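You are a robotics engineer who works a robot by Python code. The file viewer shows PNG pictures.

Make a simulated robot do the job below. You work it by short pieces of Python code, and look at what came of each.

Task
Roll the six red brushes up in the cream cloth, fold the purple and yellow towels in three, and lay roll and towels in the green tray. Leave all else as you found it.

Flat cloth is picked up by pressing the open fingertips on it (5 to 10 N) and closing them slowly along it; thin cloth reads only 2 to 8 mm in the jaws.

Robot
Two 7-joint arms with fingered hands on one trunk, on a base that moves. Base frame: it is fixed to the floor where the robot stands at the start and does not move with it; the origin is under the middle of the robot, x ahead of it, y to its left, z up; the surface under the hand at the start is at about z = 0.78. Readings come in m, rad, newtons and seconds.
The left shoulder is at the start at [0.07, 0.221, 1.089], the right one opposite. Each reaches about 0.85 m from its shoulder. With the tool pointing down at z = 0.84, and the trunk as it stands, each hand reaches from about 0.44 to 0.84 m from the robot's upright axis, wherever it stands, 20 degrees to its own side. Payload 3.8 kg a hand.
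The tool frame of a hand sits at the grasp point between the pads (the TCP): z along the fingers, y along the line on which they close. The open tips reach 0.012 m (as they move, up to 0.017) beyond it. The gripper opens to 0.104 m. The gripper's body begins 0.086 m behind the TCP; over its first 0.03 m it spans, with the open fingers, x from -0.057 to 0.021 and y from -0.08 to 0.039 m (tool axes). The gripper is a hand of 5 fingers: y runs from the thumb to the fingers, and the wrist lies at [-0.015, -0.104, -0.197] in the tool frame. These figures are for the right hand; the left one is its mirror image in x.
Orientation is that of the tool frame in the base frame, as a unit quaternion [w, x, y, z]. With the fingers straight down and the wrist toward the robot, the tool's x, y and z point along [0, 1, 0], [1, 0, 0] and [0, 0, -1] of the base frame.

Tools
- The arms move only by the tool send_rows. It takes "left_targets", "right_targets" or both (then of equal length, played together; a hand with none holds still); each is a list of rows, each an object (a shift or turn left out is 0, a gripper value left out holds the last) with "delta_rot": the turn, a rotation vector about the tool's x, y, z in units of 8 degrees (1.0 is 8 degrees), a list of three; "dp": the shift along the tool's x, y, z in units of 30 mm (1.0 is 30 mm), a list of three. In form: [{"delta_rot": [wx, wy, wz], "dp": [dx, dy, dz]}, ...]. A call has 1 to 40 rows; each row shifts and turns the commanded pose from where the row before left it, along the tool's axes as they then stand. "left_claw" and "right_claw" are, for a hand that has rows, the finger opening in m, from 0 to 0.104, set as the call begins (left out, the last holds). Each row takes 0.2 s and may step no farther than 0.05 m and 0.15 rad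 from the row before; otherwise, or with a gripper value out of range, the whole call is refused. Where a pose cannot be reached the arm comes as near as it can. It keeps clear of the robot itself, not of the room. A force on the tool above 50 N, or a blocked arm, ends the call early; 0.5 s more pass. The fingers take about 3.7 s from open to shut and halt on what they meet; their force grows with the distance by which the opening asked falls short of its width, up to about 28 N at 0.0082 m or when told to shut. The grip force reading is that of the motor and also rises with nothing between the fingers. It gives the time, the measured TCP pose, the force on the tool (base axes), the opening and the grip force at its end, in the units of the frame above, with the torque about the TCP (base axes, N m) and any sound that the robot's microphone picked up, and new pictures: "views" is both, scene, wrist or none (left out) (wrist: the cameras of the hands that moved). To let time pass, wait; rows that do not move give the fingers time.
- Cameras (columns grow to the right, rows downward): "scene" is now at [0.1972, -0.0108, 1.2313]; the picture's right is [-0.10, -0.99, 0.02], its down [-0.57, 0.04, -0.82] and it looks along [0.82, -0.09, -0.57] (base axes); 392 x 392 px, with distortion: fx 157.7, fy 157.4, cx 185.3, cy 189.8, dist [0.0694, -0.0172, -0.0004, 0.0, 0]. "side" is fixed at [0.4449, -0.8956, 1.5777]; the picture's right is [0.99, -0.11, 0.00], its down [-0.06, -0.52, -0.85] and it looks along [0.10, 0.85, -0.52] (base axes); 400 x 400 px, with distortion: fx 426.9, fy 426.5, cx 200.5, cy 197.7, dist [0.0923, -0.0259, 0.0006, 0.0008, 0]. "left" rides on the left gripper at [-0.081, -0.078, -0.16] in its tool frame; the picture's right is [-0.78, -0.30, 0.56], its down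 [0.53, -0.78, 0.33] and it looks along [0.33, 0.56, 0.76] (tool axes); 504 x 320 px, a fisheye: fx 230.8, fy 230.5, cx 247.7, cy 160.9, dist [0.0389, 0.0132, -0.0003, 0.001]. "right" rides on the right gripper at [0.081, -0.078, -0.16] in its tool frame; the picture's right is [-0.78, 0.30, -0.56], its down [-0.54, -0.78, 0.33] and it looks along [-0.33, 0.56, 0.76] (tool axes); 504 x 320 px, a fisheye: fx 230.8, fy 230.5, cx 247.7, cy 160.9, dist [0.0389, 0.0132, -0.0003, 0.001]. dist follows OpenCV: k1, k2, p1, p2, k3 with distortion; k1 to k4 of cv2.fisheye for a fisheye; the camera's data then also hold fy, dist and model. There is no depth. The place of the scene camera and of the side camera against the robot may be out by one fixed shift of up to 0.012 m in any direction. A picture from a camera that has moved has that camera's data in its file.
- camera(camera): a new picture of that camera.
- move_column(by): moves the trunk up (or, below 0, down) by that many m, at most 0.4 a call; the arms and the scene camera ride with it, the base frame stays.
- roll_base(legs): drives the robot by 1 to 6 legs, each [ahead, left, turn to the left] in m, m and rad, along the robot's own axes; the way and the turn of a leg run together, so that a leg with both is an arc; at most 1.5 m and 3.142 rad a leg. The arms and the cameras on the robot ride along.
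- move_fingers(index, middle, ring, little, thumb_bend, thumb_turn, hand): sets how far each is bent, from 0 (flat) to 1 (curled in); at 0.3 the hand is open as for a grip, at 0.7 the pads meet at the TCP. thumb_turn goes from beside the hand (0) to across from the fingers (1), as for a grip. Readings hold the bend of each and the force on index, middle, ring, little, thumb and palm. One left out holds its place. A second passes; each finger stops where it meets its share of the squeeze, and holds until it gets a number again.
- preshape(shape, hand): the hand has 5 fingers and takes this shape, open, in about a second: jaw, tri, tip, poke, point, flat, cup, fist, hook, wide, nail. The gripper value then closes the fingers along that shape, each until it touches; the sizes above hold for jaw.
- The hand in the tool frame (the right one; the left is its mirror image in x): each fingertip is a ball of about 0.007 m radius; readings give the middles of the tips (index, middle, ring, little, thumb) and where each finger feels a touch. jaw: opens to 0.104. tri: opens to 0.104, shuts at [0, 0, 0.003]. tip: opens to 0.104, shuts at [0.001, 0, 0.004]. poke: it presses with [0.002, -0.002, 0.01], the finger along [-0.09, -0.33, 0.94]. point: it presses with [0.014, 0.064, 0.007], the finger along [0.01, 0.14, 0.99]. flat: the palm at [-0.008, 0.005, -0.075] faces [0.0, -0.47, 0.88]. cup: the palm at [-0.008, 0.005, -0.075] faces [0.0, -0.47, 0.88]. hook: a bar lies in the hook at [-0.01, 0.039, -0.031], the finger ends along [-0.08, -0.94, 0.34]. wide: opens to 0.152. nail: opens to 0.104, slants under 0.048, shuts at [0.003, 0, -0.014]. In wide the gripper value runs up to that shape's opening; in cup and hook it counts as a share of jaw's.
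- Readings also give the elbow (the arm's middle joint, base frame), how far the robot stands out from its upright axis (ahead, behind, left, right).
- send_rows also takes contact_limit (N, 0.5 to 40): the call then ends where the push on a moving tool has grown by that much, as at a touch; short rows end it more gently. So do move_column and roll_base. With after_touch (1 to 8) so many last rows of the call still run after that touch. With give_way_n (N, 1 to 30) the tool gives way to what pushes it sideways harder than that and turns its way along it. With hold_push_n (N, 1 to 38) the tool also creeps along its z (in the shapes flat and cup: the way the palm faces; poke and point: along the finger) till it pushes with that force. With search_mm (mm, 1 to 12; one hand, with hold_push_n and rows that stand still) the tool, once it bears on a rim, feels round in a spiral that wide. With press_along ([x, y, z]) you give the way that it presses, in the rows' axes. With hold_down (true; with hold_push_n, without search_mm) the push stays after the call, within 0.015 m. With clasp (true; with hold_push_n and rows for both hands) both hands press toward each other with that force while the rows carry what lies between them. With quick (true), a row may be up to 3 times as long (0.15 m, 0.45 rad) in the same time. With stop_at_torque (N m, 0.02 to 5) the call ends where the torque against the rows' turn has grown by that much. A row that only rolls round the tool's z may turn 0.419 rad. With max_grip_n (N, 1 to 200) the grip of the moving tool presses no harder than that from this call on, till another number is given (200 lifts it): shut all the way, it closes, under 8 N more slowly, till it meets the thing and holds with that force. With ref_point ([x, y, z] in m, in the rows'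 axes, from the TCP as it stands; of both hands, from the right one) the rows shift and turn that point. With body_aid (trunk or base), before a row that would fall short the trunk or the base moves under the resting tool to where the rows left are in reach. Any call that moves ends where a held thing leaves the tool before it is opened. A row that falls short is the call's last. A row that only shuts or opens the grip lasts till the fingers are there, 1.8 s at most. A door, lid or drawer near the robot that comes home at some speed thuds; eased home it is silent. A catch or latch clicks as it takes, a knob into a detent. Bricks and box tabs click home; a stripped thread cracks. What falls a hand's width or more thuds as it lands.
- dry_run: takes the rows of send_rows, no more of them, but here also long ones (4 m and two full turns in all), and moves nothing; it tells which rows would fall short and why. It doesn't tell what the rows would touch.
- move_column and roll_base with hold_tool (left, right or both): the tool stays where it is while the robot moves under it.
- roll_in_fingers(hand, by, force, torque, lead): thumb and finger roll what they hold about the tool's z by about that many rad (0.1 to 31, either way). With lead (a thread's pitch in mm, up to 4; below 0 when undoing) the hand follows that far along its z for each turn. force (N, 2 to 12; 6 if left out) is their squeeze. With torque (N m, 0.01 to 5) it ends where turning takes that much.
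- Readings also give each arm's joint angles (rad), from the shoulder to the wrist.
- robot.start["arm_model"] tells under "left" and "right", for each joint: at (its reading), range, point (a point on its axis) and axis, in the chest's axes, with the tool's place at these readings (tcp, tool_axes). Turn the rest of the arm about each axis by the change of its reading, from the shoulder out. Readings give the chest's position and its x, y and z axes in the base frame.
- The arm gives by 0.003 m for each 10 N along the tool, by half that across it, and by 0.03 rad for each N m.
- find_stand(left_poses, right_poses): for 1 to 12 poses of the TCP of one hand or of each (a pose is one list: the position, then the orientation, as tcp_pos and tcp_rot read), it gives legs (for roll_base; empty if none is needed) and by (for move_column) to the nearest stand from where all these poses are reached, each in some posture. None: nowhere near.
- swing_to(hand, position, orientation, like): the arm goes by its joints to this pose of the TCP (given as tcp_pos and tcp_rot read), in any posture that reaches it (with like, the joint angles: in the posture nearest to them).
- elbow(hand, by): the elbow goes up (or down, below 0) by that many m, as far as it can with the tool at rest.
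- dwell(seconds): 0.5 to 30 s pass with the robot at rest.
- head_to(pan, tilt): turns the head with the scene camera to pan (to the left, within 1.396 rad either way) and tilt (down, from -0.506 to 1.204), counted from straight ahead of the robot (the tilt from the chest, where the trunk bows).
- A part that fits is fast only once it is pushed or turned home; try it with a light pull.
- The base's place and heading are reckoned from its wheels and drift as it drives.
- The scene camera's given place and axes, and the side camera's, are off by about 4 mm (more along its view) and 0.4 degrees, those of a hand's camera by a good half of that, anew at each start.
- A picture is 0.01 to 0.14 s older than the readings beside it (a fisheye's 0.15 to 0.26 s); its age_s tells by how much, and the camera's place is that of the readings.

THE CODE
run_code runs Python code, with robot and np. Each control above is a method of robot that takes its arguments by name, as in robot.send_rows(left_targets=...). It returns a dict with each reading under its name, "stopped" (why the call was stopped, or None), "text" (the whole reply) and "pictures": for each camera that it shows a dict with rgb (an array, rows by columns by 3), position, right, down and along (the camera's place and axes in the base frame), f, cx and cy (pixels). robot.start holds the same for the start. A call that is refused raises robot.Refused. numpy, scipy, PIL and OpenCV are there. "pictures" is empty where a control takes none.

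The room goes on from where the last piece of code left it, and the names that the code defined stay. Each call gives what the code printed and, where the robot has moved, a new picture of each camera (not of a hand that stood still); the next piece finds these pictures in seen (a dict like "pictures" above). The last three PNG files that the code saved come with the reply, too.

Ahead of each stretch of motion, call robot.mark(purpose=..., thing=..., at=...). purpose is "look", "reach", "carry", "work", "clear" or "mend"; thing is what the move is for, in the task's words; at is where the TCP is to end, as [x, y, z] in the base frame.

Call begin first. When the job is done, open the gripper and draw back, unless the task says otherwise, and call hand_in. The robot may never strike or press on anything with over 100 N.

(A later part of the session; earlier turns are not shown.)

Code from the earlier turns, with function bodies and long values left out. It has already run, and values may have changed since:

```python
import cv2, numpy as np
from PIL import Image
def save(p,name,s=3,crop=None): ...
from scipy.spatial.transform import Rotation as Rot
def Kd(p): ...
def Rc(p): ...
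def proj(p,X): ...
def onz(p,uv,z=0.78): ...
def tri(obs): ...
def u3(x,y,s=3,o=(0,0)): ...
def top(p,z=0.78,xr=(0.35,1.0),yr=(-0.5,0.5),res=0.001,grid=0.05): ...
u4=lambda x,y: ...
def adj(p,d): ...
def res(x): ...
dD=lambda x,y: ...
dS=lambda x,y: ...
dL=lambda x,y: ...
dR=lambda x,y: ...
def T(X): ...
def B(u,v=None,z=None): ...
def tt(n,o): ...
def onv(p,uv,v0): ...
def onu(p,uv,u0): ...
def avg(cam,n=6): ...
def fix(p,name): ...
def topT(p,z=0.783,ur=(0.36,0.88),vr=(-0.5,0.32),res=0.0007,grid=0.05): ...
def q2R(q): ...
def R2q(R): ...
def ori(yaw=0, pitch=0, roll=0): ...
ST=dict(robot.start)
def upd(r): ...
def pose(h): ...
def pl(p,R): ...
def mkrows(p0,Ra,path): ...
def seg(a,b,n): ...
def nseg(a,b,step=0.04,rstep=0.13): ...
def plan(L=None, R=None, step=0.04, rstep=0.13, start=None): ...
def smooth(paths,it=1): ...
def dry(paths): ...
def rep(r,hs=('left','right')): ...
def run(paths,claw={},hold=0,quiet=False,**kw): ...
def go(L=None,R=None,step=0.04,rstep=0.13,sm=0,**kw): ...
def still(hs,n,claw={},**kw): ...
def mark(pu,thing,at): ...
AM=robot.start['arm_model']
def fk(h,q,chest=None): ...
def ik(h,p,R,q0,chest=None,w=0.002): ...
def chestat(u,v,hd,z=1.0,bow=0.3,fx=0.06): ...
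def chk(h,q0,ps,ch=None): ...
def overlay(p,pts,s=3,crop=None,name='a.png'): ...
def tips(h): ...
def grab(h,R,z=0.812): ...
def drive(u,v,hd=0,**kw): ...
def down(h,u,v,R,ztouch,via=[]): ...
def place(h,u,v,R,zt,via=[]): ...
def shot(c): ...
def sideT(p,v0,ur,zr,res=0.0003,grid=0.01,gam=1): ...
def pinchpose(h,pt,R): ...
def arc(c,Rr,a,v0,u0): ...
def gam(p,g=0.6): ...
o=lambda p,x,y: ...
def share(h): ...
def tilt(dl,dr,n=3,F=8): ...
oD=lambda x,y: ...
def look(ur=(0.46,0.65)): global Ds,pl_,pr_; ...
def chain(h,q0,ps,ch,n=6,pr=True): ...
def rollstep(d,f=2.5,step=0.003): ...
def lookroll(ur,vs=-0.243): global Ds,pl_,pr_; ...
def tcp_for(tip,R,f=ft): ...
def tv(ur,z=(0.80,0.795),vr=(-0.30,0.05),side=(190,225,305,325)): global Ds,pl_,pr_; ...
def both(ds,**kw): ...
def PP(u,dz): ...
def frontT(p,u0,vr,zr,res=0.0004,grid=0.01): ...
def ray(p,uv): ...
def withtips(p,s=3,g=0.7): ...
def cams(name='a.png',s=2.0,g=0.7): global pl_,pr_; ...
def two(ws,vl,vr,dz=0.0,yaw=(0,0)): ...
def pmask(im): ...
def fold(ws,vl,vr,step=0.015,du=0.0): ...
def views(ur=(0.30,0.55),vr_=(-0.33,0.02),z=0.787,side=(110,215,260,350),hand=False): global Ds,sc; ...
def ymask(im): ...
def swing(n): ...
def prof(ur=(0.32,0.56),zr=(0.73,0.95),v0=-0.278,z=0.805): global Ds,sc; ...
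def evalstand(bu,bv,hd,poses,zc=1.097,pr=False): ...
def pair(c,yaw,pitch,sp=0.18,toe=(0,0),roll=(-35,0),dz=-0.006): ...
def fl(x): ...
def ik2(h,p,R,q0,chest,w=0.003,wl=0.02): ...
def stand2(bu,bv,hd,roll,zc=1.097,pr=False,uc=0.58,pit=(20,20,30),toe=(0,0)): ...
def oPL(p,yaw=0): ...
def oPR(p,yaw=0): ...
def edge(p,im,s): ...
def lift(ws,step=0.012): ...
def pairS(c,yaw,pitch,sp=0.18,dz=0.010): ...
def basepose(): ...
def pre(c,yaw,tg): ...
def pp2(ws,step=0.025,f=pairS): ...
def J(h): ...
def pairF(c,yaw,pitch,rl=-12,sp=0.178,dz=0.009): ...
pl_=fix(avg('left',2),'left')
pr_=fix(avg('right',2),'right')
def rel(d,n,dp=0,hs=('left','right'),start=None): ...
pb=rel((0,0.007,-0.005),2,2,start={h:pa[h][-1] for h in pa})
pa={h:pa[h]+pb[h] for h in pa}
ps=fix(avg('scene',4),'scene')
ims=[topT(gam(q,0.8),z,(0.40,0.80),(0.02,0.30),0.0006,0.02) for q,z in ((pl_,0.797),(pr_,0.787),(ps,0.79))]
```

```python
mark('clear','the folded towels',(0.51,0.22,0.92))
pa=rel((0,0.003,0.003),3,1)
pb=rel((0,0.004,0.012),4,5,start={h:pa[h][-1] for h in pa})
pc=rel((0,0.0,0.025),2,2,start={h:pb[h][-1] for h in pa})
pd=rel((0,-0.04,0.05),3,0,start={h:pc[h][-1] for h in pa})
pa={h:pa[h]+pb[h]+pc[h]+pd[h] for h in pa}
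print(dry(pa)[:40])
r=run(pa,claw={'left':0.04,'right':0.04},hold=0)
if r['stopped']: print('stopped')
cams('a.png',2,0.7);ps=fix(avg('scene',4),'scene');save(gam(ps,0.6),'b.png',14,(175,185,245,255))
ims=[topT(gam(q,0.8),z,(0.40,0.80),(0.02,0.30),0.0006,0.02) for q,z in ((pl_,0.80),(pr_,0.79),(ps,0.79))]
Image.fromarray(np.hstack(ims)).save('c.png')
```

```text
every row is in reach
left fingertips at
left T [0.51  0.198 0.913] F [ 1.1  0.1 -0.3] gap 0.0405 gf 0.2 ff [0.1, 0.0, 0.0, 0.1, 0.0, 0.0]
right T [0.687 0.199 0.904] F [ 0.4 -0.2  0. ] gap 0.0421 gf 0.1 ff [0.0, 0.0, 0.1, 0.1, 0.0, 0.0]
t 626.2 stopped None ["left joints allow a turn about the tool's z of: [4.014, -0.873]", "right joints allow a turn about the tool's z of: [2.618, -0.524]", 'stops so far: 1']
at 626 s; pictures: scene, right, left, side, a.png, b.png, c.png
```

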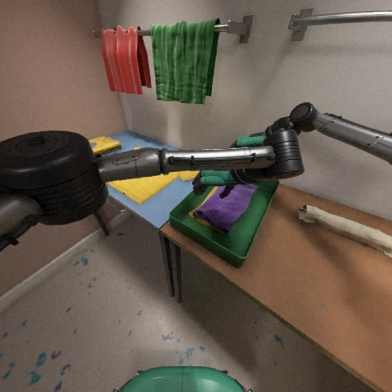

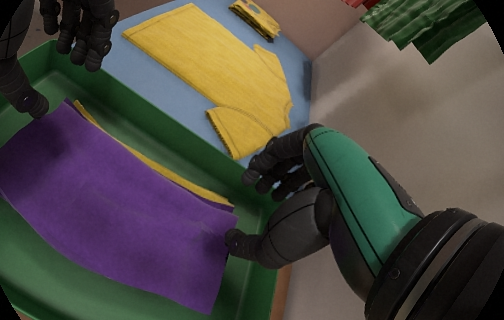

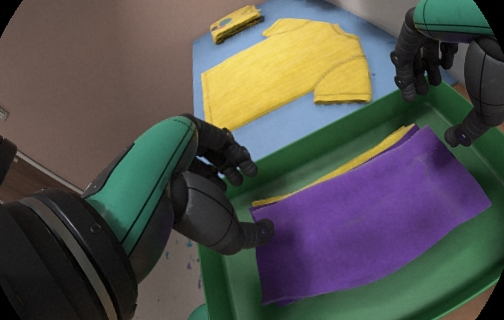

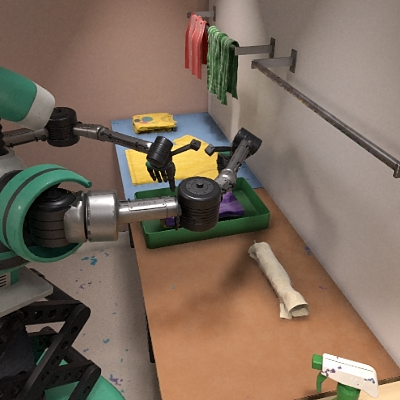

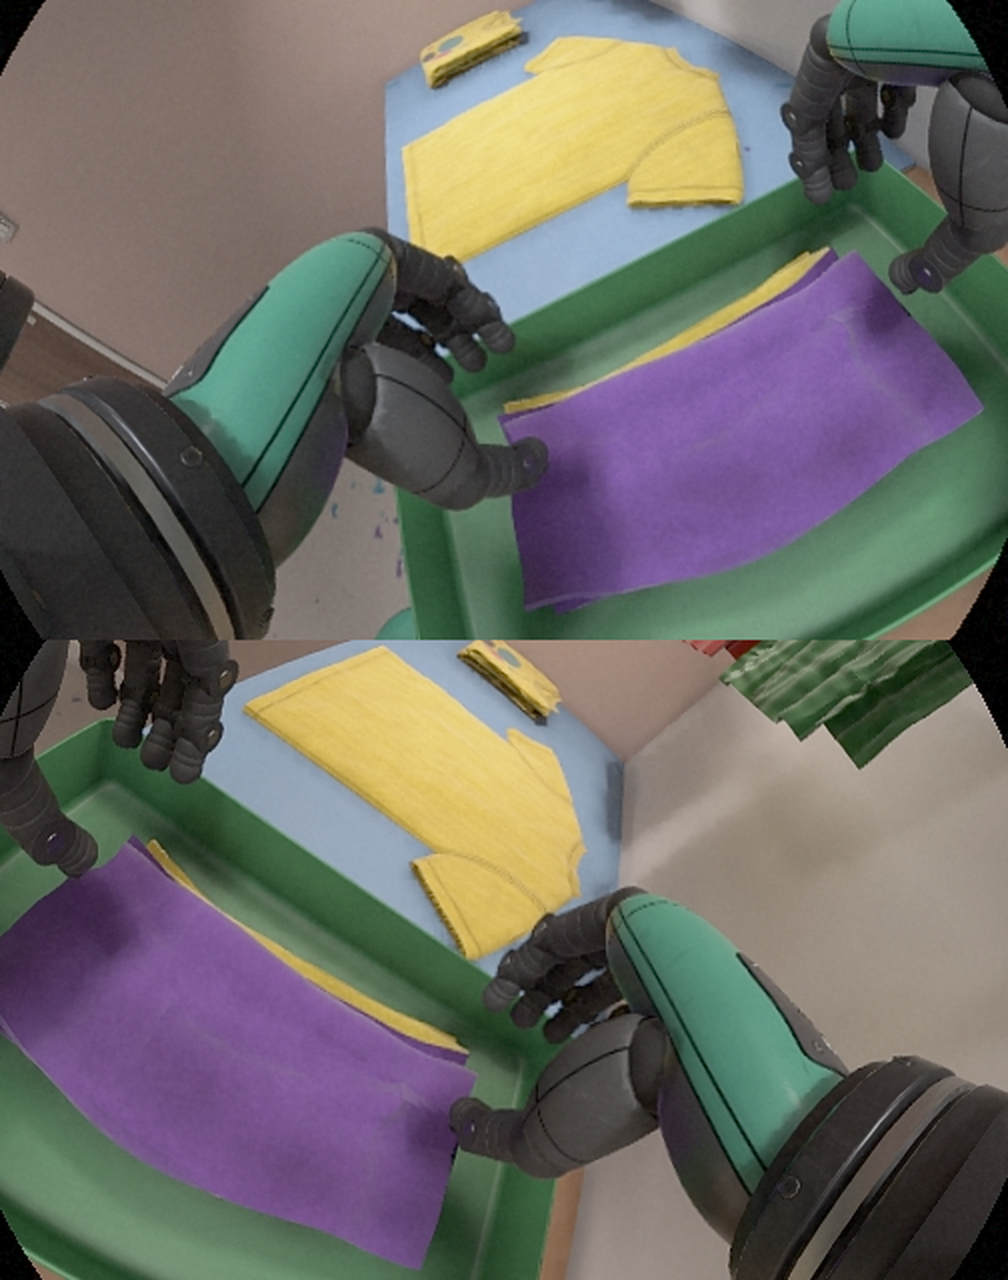

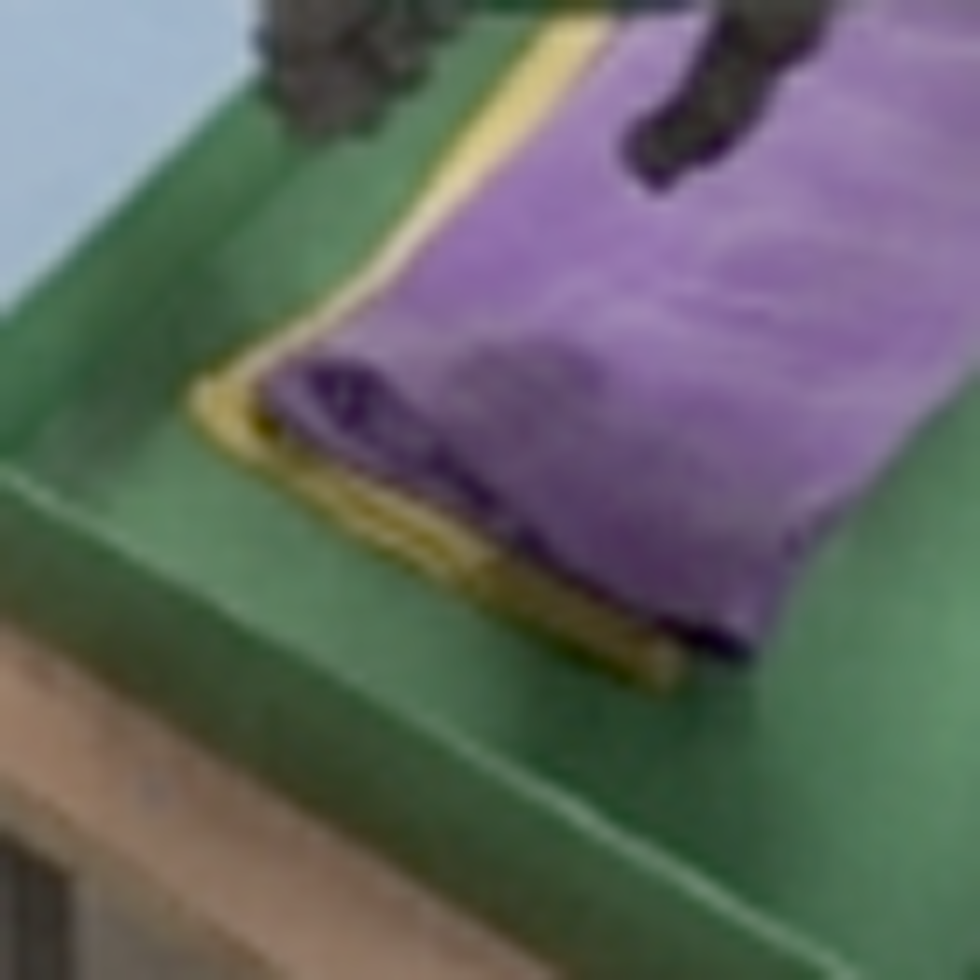

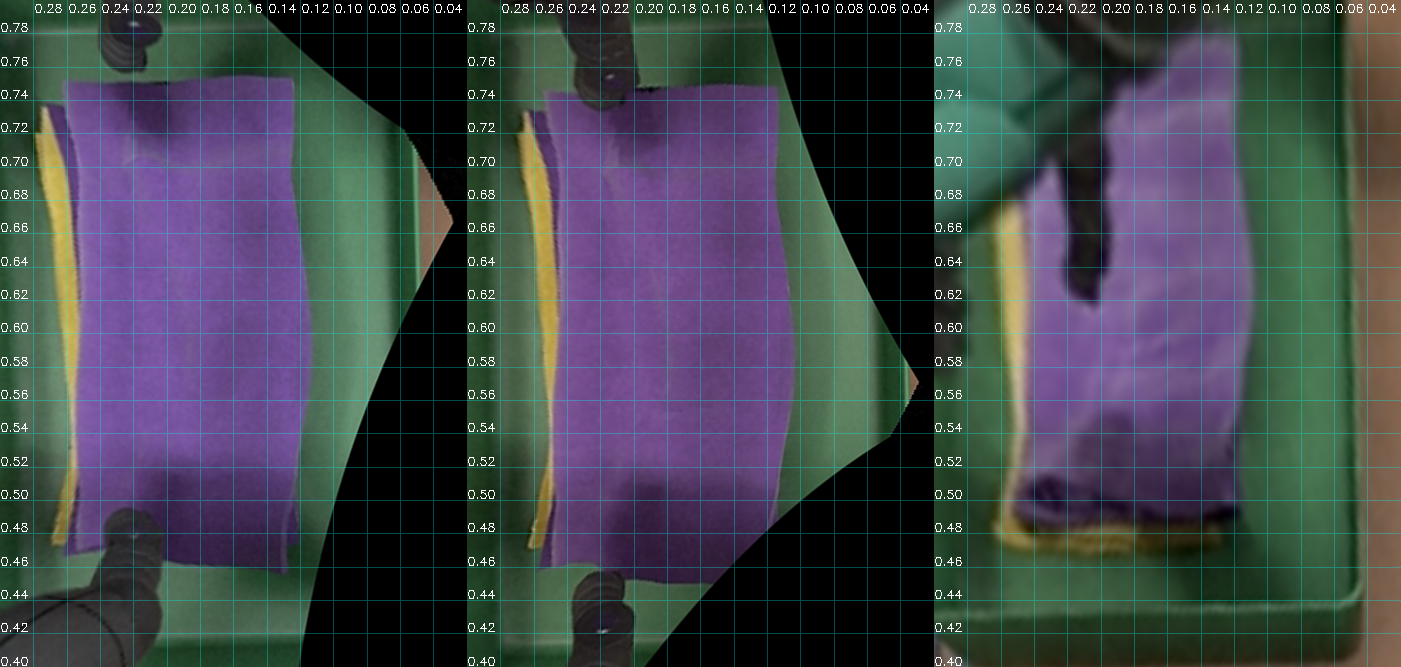

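```python
# thumb outline from the earlier left-camera picture (gap 0.063)
pL,RL=pose('left')
def cam_at(p,pT,R):
    q=dict(p);M=(R*RL.inv())
    q['position']=B(pT)+M.apply(np.array(p['position'])-pL)
    for k in('right','down','along'): q[k]=M.apply(np.array(p[k]))
    return q
q=cam_at(pl_,(0.508,0.224,0.906),oPL(18,90));pR=B((0.688,0.224,0.896));RR=oPR(18,90)
for uv in [(838,315),(845,328),(872,313),(893,285),(918,268),(930,235),(939,195),(940,178),(970,187),(1005,195),(740,225),(728,190),(735,148),(765,120),(800,98)]:
    d=RR.inv().apply(ray(q,(uv[0]/2,uv[1]/2)));o=RR.inv().apply(q['position']-pR);x0=0.002
    print(uv,(o+d*(x0-o[0])/d[0]).round(3))
Ds=fix(avg('side',4),'side');ps=fix(avg('scene',6),'scene')
save(gam(Ds,0.8),'a.png',10,(235,230,325,330));save(gam(ps,0.8),'b.png',11,(285,190,392,270))
Image.fromarray(np.hstack([topT(gam(q,0.8),0.80,(0.62,0.82),(-0.34,0.04),0.0006,0.02) for q in (ps,Ds)])).save('c.png')
```

```text
(838, 315) [ 0.002 -0.03  -0.01 ]
(845, 328) [ 0.002 -0.037 -0.007]
(872, 313) [ 0.002 -0.043 -0.027]
(893, 285) [ 0.002 -0.041 -0.048]
(918, 268) [ 0.002 -0.045 -0.064]
(930, 235) [ 0.002 -0.04  -0.08 ]
(939, 195) [ 0.002 -0.033 -0.097]
(940, 178) [ 0.002 -0.03  -0.103]
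(970, 187) [ 0.002 -0.042 -0.108]
(1005, 195) [ 0.002 -0.054 -0.115]
(740, 225) [ 0.002  0.05  -0.004]
(728, 190) [ 0.002  0.067 -0.018]
(735, 148) [ 0.002  0.073 -0.045]
(765, 120) [ 0.002  0.06  -0.072]
(800, 98) [ 0.002  0.046 -0.093]
at 626 s; pictures: a.png, b.png, c.png
```

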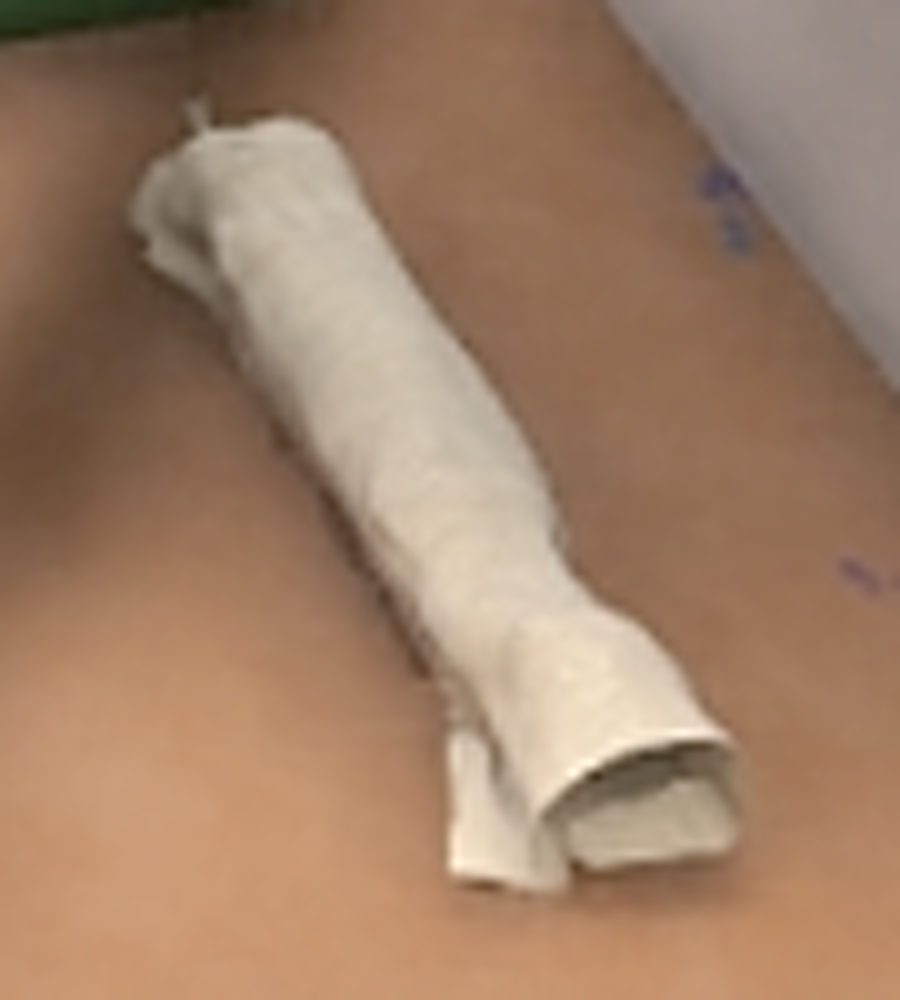

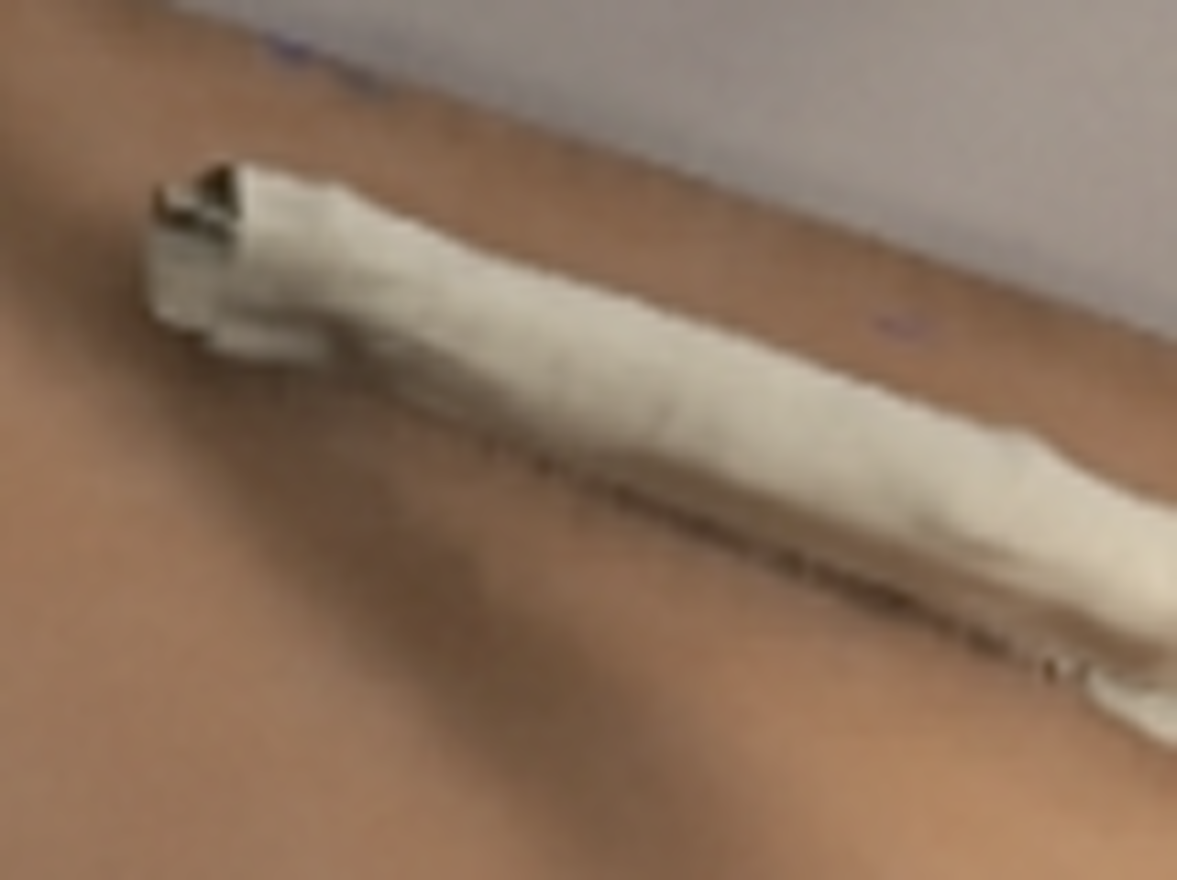

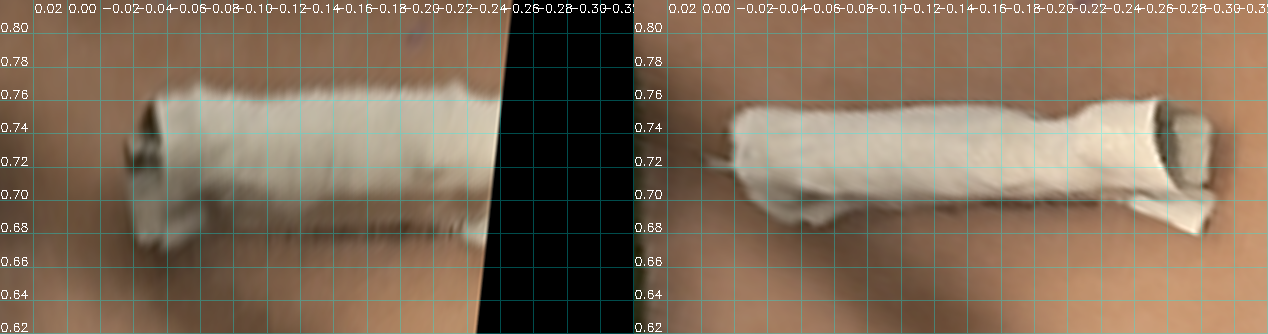

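```python
def pairR(c,yaw,pitch,sp=0.149,dz=0.006,yl=-20,yr=8):
    c=np.array(c,float);Rz=Rot.from_rotvec([0,0,np.radians(yaw)]);n=Rz.apply([0,1,0])
    Rp=ori(yaw,pitch)*ori(yaw,0).inv()
    return (c+n*sp/2+[0,0,dz],Rp*ori(yaw+yl,0)),(c-n*sp/2,Rp*ori(yaw+yr,0))
wsR=[((0.66,0.03,0.95),45,0),((0.722,-0.156,0.87),0,0),((0.722,-0.156,0.793),0,0),((0.71,-0.14,0.90),0,0),((0.64,0.0,0.93),45,0),((0.60,0.12,0.90),90,0),((0.60,0.088,0.805),90,-10)]
def ev(tg,ws=wsR,pr=False):
    ch=chestat(tg[0],tg[1],np.radians(tg[2]),1.097,0.207,0.03);res=[]
    for i,h in enumerate(('left','right')):
        q=np.array(ST[h+'_joint angles']);lo,hi=np.array(AM[h]['range']).T;w=0;mm=9;el=9
        for c,y,p in ws:
            P,R=pairR(c,y,p)[i];q,e=ik2(h,B(P),R,q,ch);w=max(w,e);mm=min(mm,np.minimum(q-lo,hi-q).min());el=min(el,q[3])
            if pr: print(h,c,y,q.round(2),round(e,4),T(fk(h,q,ch)[2][3]).round(2))
        res+=[round(w,3),round(mm,2),round(el,2)]
    return res
for tg in [(0.021,-0.055,37),(0.06,-0.10,30),(0.06,-0.12,20),(0.08,-0.12,25),(0.06,-0.15,15),(0.06,-0.10,10),(0.04,-0.11,0),(0.08,-0.18,30)]:
    print(tg,ev(tg))
```

```text
(0.021, -0.055, 37) [0.108, np.float64(0.02), np.float64(0.86), 0.0, np.float64(0.59), np.float64(1.21)]
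(0.06, -0.1, 30) [0.033, np.float64(0.02), np.float64(0.68), 0.0, np.float64(0.48), np.float64(1.14)]
(0.06, -0.12, 20) [0.001, np.float64(0.18), np.float64(0.69), 0.0, np.float64(0.53), np.float64(0.68)]
(0.08, -0.12, 25) [0.001, np.float64(0.11), np.float64(0.7), 0.0, np.float64(0.47), np.float64(1.04)]
(0.06, -0.15, 15) [0.0, np.float64(0.31), np.float64(0.95), 0.013, np.float64(0.18), np.float64(0.26)]
(0.06, -0.1, 10) [0.0, np.float64(0.31), np.float64(1.02), 0.008, np.float64(0.18), np.float64(0.28)]
(0.04, -0.11, 0) [0.0, np.float64(0.3), np.float64(1.19), 0.05, np.float64(0.02), np.float64(0.28)]
(0.08, -0.18, 30) [0.001, np.float64(0.07), np.float64(0.6), 0.0, np.float64(0.45), np.float64(0.91)]
at 626 s; pictures: none, as the robot has not moved
```

```python
for tg in [(0.08,-0.125,19),(0.09,-0.12,17),(0.075,-0.12,20),(0.09,-0.135,20)]:
    print(tg,ev(tg))
tg=(0.085,-0.125,19)
ev(tg,pr=True)
b0,h0=basepose()
for h in('left','right'):
    P=T(pose(h)[0]);d=Rot.from_rotvec([0,0,np.radians(tg[2]-h0)]).apply(P-b0)+[tg[0],tg[1],0];print(h,'rides to',d.round(3),T(ST[h+'_elbow']))
```

```text
(0.08, -0.125, 19) [0.0, np.float64(0.32), np.float64(0.94), 0.0, np.float64(0.55), np.float64(0.79)]
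(0.09, -0.12, 17) [0.0, np.float64(0.31), np.float64(1.07), 0.0, np.float64(0.53), np.float64(0.83)]
(0.075, -0.12, 20) [0.0, np.float64(0.26), np.float64(0.85), 0.0, np.float64(0.56), np.float64(0.82)]
(0.09, -0.135, 20) [0.0, np.float64(0.31), np.float64(1.0), 0.0, np.float64(0.51), np.float64(0.86)]
left (0.66, 0.03, 0.95) 45 [ 1.87  0.5  -1.49  1.78  1.04 -1.55  1.37] 0.0001 [0.3  0.3  1.12]
left (0.722, -0.156, 0.87) 0 [ 1.68 -0.03 -1.47  1.04  1.17 -1.01  0.45] 0.0002 [0.36 0.16 1.06]
left (0.722, -0.156, 0.793) 0 [ 1.57 -0.05 -1.54  0.98  1.1  -0.89  0.46] 0.0 [0.36 0.16 1.03]
left (0.71, -0.14, 0.9) 0 [ 1.72  0.05 -1.45  1.15  1.19 -1.07  0.47] 0.0 [0.36 0.19 1.08]
left (0.64, 0.0, 0.93) 45 [ 1.77  0.46 -1.44  1.86  0.96 -1.63  1.44] 0.0001 [0.3  0.29 1.09]
left (0.6, 0.12, 0.9) 90 [ 2.2   0.43 -1.96  1.92  1.39 -1.69  2.3 ] 0.0001 [0.29 0.28 1.19]
left (0.6, 0.088, 0.805) 90 [ 2.01  0.42 -2.01  1.9   1.29 -1.49  2.41] 0.0 [0.3  0.29 1.14]
right (0.66, 0.03, 0.95) 45 [ 1.88  0.74 -1.55  1.55  1.49 -1.04  0.26] 0.0001 [ 0.5  -0.4   1.11]
right (0.722, -0.156, 0.87) 0 [ 1.77  1.24 -1.63  1.93  1.01 -1.13  1.02] 0.0001 [ 0.42 -0.52  1.09]
right (0.722, -0.156, 0.793) 0 [ 1.64  1.21 -1.7   1.88  0.85 -0.99  1.13] 0.0 [ 0.43 -0.52  1.07]
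right (0.71, -0.14, 0.9) 0 [ 1.81  1.22 -1.59  1.97  1.04 -1.22  1.04] 0.0 [ 0.43 -0.52  1.09]
right (0.64, 0.0, 0.93) 45 [ 1.78  0.86 -1.47  1.71  1.41 -1.05  0.29] 0.0001 [ 0.49 -0.43  1.09]
right (0.6, 0.12, 0.9) 90 [ 1.66  0.19 -1.29  0.9   1.74 -1.21 -0.75] 0.0002 [ 0.51 -0.24  1.06]
right (0.6, 0.088, 0.805) 90 [ 1.57  0.16 -1.39  0.84  1.67 -1.21 -0.78] 0.0 [ 0.5  -0.24  1.03]
left rides to [ 0.628 -0.035  0.913] [0.212 0.281 1.094]
right rides to [ 0.797 -0.089  0.904] [ 0.502 -0.191  1.074]
at 626 s; pictures: none, as the robot has not moved
```

```python
mark('reach','the roll',(0.722,-0.082,0.80))
c1,y1=pre((0.705,-0.156,0.915),0,tg);print(c1,y1)
pa=smooth(plan(**pp2([((0.60,0.15,0.925),60,2,0.03),(c1,y1,0,0.03)],0.03,pairR)),1)
t=dry(pa);print(len(pa['left']),t[:400])
if t.startswith('every'):
    r=run(pa,claw={'left':0.07,'right':0.07})
    print(J('left'),J('right'),T(ST['left_elbow']),T(ST['right_elbow']))
    b0,h0=basepose()
    for k in('right_elbow','left_elbow'): print(k,'rides to',Rot.from_rotvec([0,0,np.radians(tg[2]-h0)]).apply(T(ST[k])-b0)+[tg[0],tg[1],0])
    cams('a.png',2,0.7)
```

```text
[0.62  0.107 0.915] 17.93234178409955
14 every row is in reach
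left fingertips at the last pose, as now bent (base frame): [[0.597, 0.248, 0.917], [0.596, 0.265, 0.917], [0.594, 0.282, 0.921], [0.595, 0.297, 0.933], [0.542, 0.249, 0.918]]
right fingertips at the last pose, as now bent (base frame): [[0.652, 0.137, 0.911], [0.661, 0.123, 0.911], [0.671, 0.109, 0.915], [0.681, 0.097, 0.927], [0.609, 0.102, 0.912]]
left T [0.597 0.178 0.921] F [ 0.6 -0.1  0.2] gap 0.0695 gf 0.0 ff [0.1, 0.1, 0.1, 0.0, 0.1, 0.1]
right T [0.642 0.036 0.915] F [ 0.7 -0.4  0.2] gap 0.0667 gf 0.1 ff [0.0, 0.1, 0.0, 0.1, 0.0, 0.1]
t 630.1 stopped None ["left joints allow a turn about the tool's z of: [0.873, -1.047]", "right joints allow a turn about the tool's z of: [2.443, -3.316]", 'stops so far: 1']
[ 1.77  0.03 -1.46  1.16  1.22 -1.08  0.51] [ 1.95  1.28 -1.69  2.01  1.1  -1.21  1.01] [0.19  0.324 1.089] [ 0.461 -0.339  1.103]
right_elbow rides to [ 0.416 -0.531  1.103]
left_elbow rides to [0.362 0.183 1.089]
at 630 s; pictures: scene, right, left, side, a.png
```

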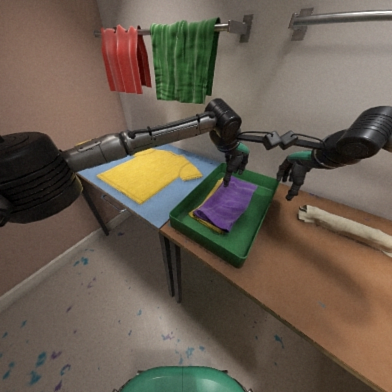

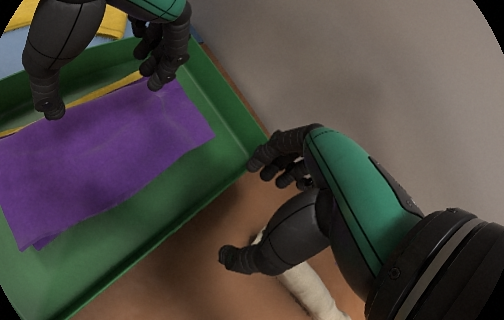

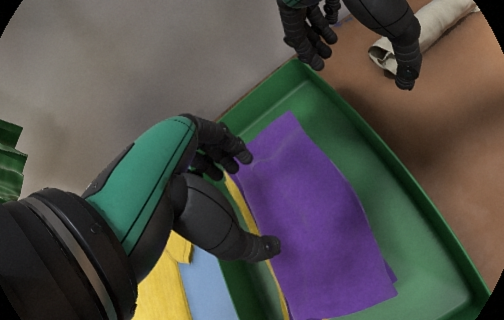

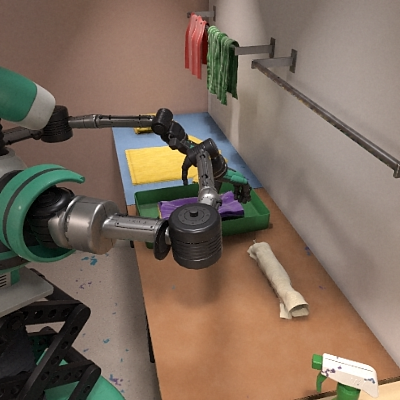

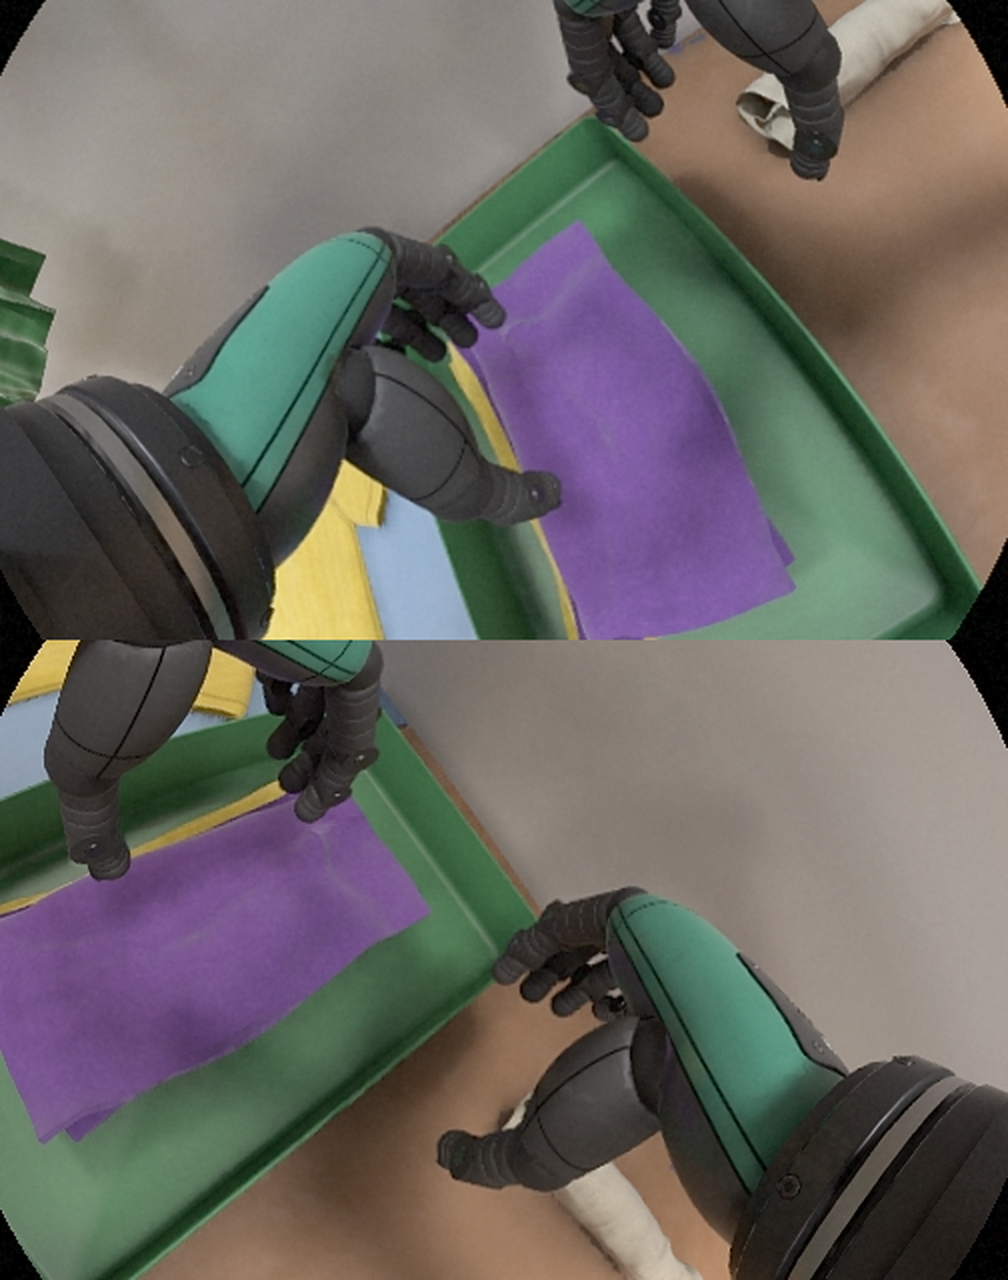

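```python
plA,prA=pl_,pr_
r=drive(*tg)
print(T(ST['left_elbow']),T(ST['right_elbow']))
tv((0.64,0.80),z=(0.806,0.798),vr=(-0.33,0.05),side=(235,225,325,330))
```

```text
left T [ 0.704 -0.079  0.922] F [0.4 0.  0.4] gap 0.0695 gf 0.1 ff [0.0, 0.0, 0.1, 0.1, 0.0, 0.0]
right T [ 0.703 -0.228  0.914] F [0.3 0.1 0.1] gap 0.0667 gf 0.0 ff [0.0, 0.0, 0.0, 0.1, 0.0, 0.0]
t 632.2 stopped None ['stops so far: 1']
base [ 0.082 -0.123  0.   ] 19.05605857601787
[0.361 0.183 1.09 ] [ 0.414 -0.53   1.103]
at 632 s; pictures: scene, right, left, side, a.png, c.png, b.png
```

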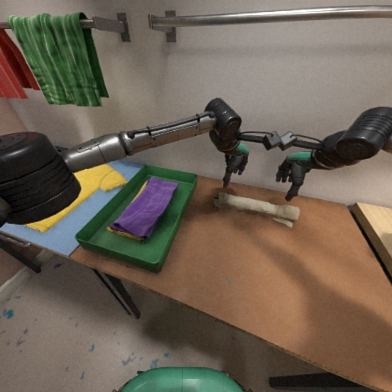

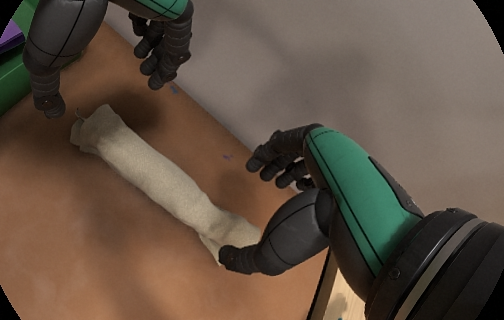

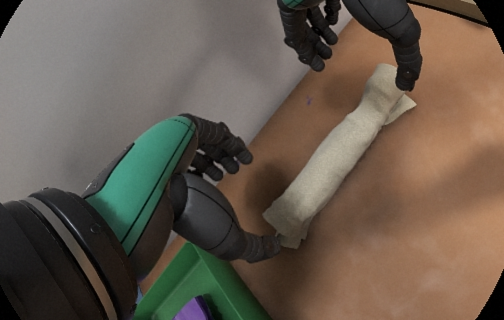

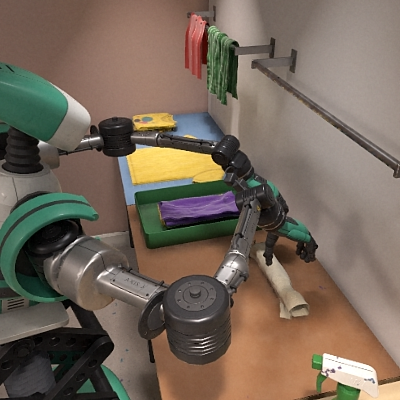

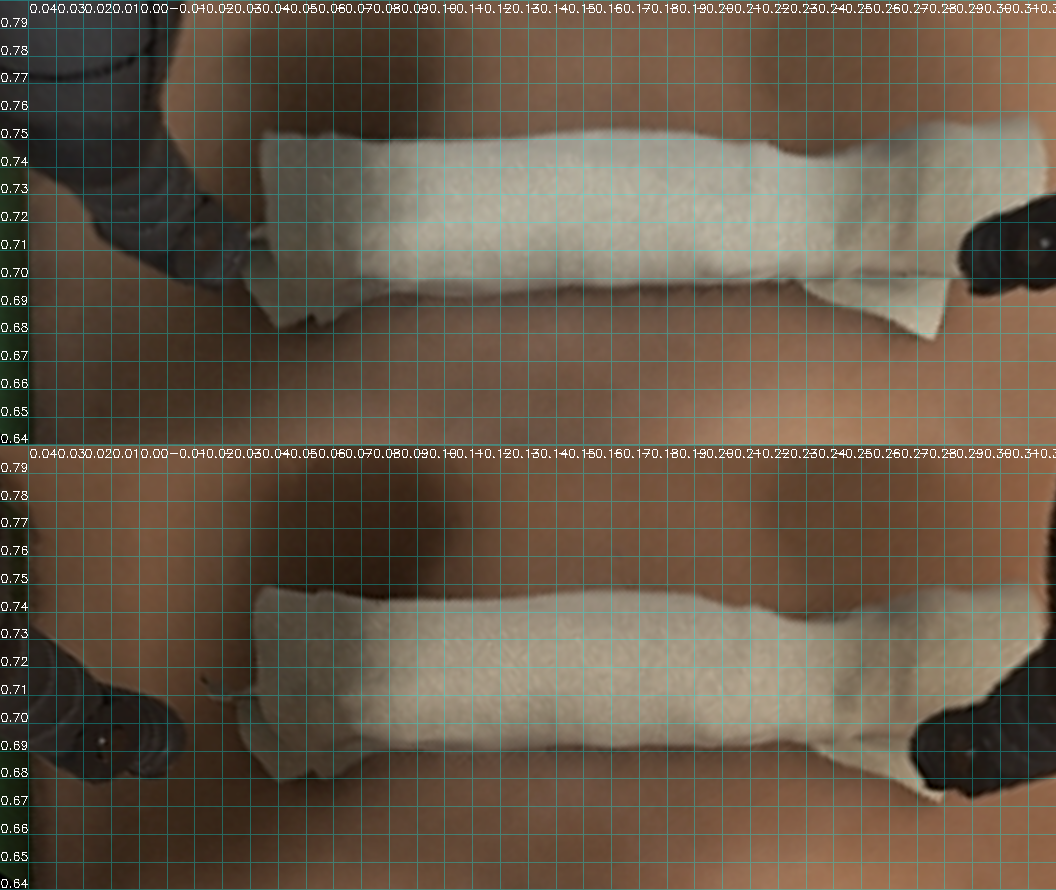

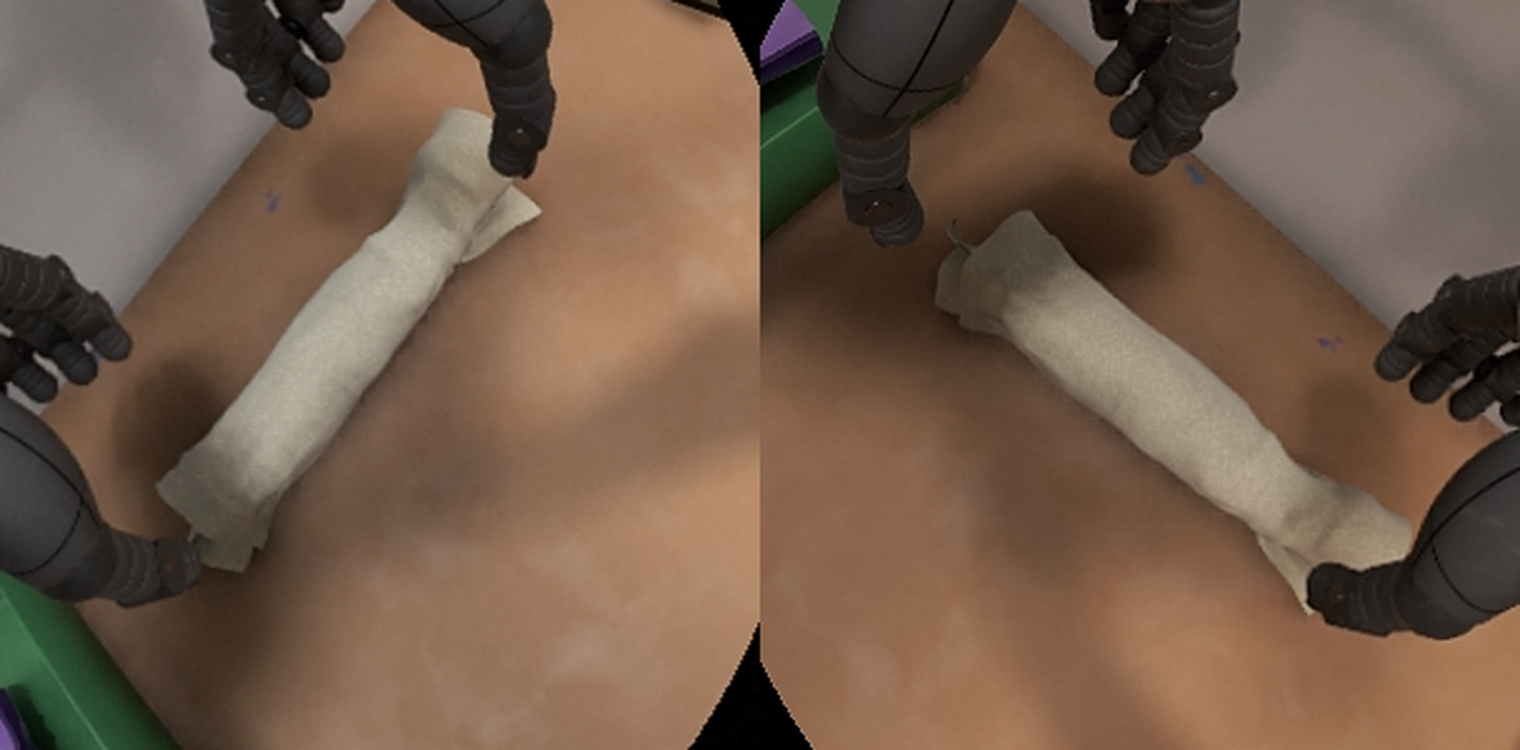

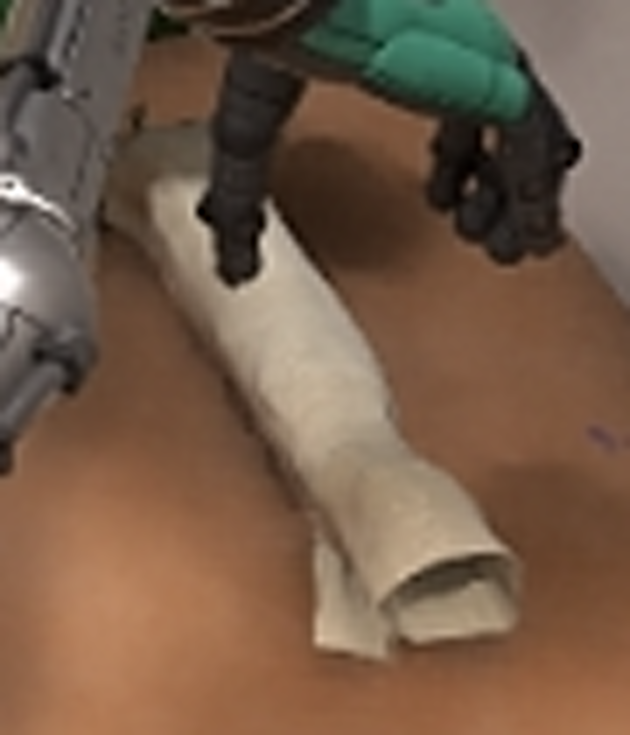

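```python
oL,oR=ori(-20,0),ori(8,0)
pa=smooth(plan(L=[((0.723,-0.083,0.86),oL,0.03),((0.723,-0.083,0.818),oL,0.02)],R=[((0.717,-0.232,0.853),oR,0.03),((0.717,-0.232,0.811),oR,0.02)]),1)
t=dry(pa);print(t[:200])
if t.startswith('every'):
    r=run(pa,quiet=True);print(T(ST['right_elbow']),r['stopped'])
    if not r['stopped']:
        r=go(L=[((0.723,-0.083,0.798),oL,0.004)],R=[((0.717,-0.232,0.791),oR,0.004)],contact_limit=2.5)
    print(T(ST['right_elbow']))
    for h in('left','right'): print(h,np.array([T(t) for t in tips(h)]).round(3).tolist())
    tv((0.64,0.80),z=(0.806,0.798),vr=(-0.33,0.05),side=(235,225,325,330))
```

```text
every row is in reach
left fingertips at the last pose, as now bent (base frame): [[0.766, -0.006, 0.814], [0.771, 0.01, 0.814], [0.775, 0.027, 0.818], [0.78, 0.04, 0.831], [0.686, 0.018, 0.815]]
righ
[ 0.423 -0.522  1.078] None
left T [ 0.723 -0.083  0.798] F [ 0.8 -0.1  0.4] gap 0.0695 gf 0.0 ff [0.0, 0.0, 0.0, 0.0, 0.0, 0.0]
right T [ 0.718 -0.232  0.793] F [ 0.2 -0.3  0.8] gap 0.0667 gf 0.0 ff [0.0, 1.2, 0.0, 0.0, 0.0, 0.1]
t 636.6 stopped stopped in row 6 (right hand): the force on the tool changed by as much as was asked; the commanded pose now lies on the row's line, as far along as the tool got ["left joints allow a turn about the tool's z of: [0.698, -0.873]", "right joints allow a turn about the tool's z of: [2.443, -3.316]", 'stops so far: 1', "stopped in row 6 (right hand): the force on the tool changed by as much as was asked; the commanded pose now lies on the row's line, as far along as the tool got"]
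[ 0.428 -0.516  1.077]
left [[0.759, -0.103, 0.794], [0.766, -0.088, 0.795], [0.772, -0.072, 0.799], [0.779, -0.059, 0.811], [0.682, -0.068, 0.795]]
right [[0.759, -0.221, 0.788], [0.761, -0.238, 0.789], [0.763, -0.254, 0.792], [0.767, -0.269, 0.805], [0.676, -0.239, 0.789]]
at 637 s; pictures: scene, right, left, side, a.png, c.png, b.png
```

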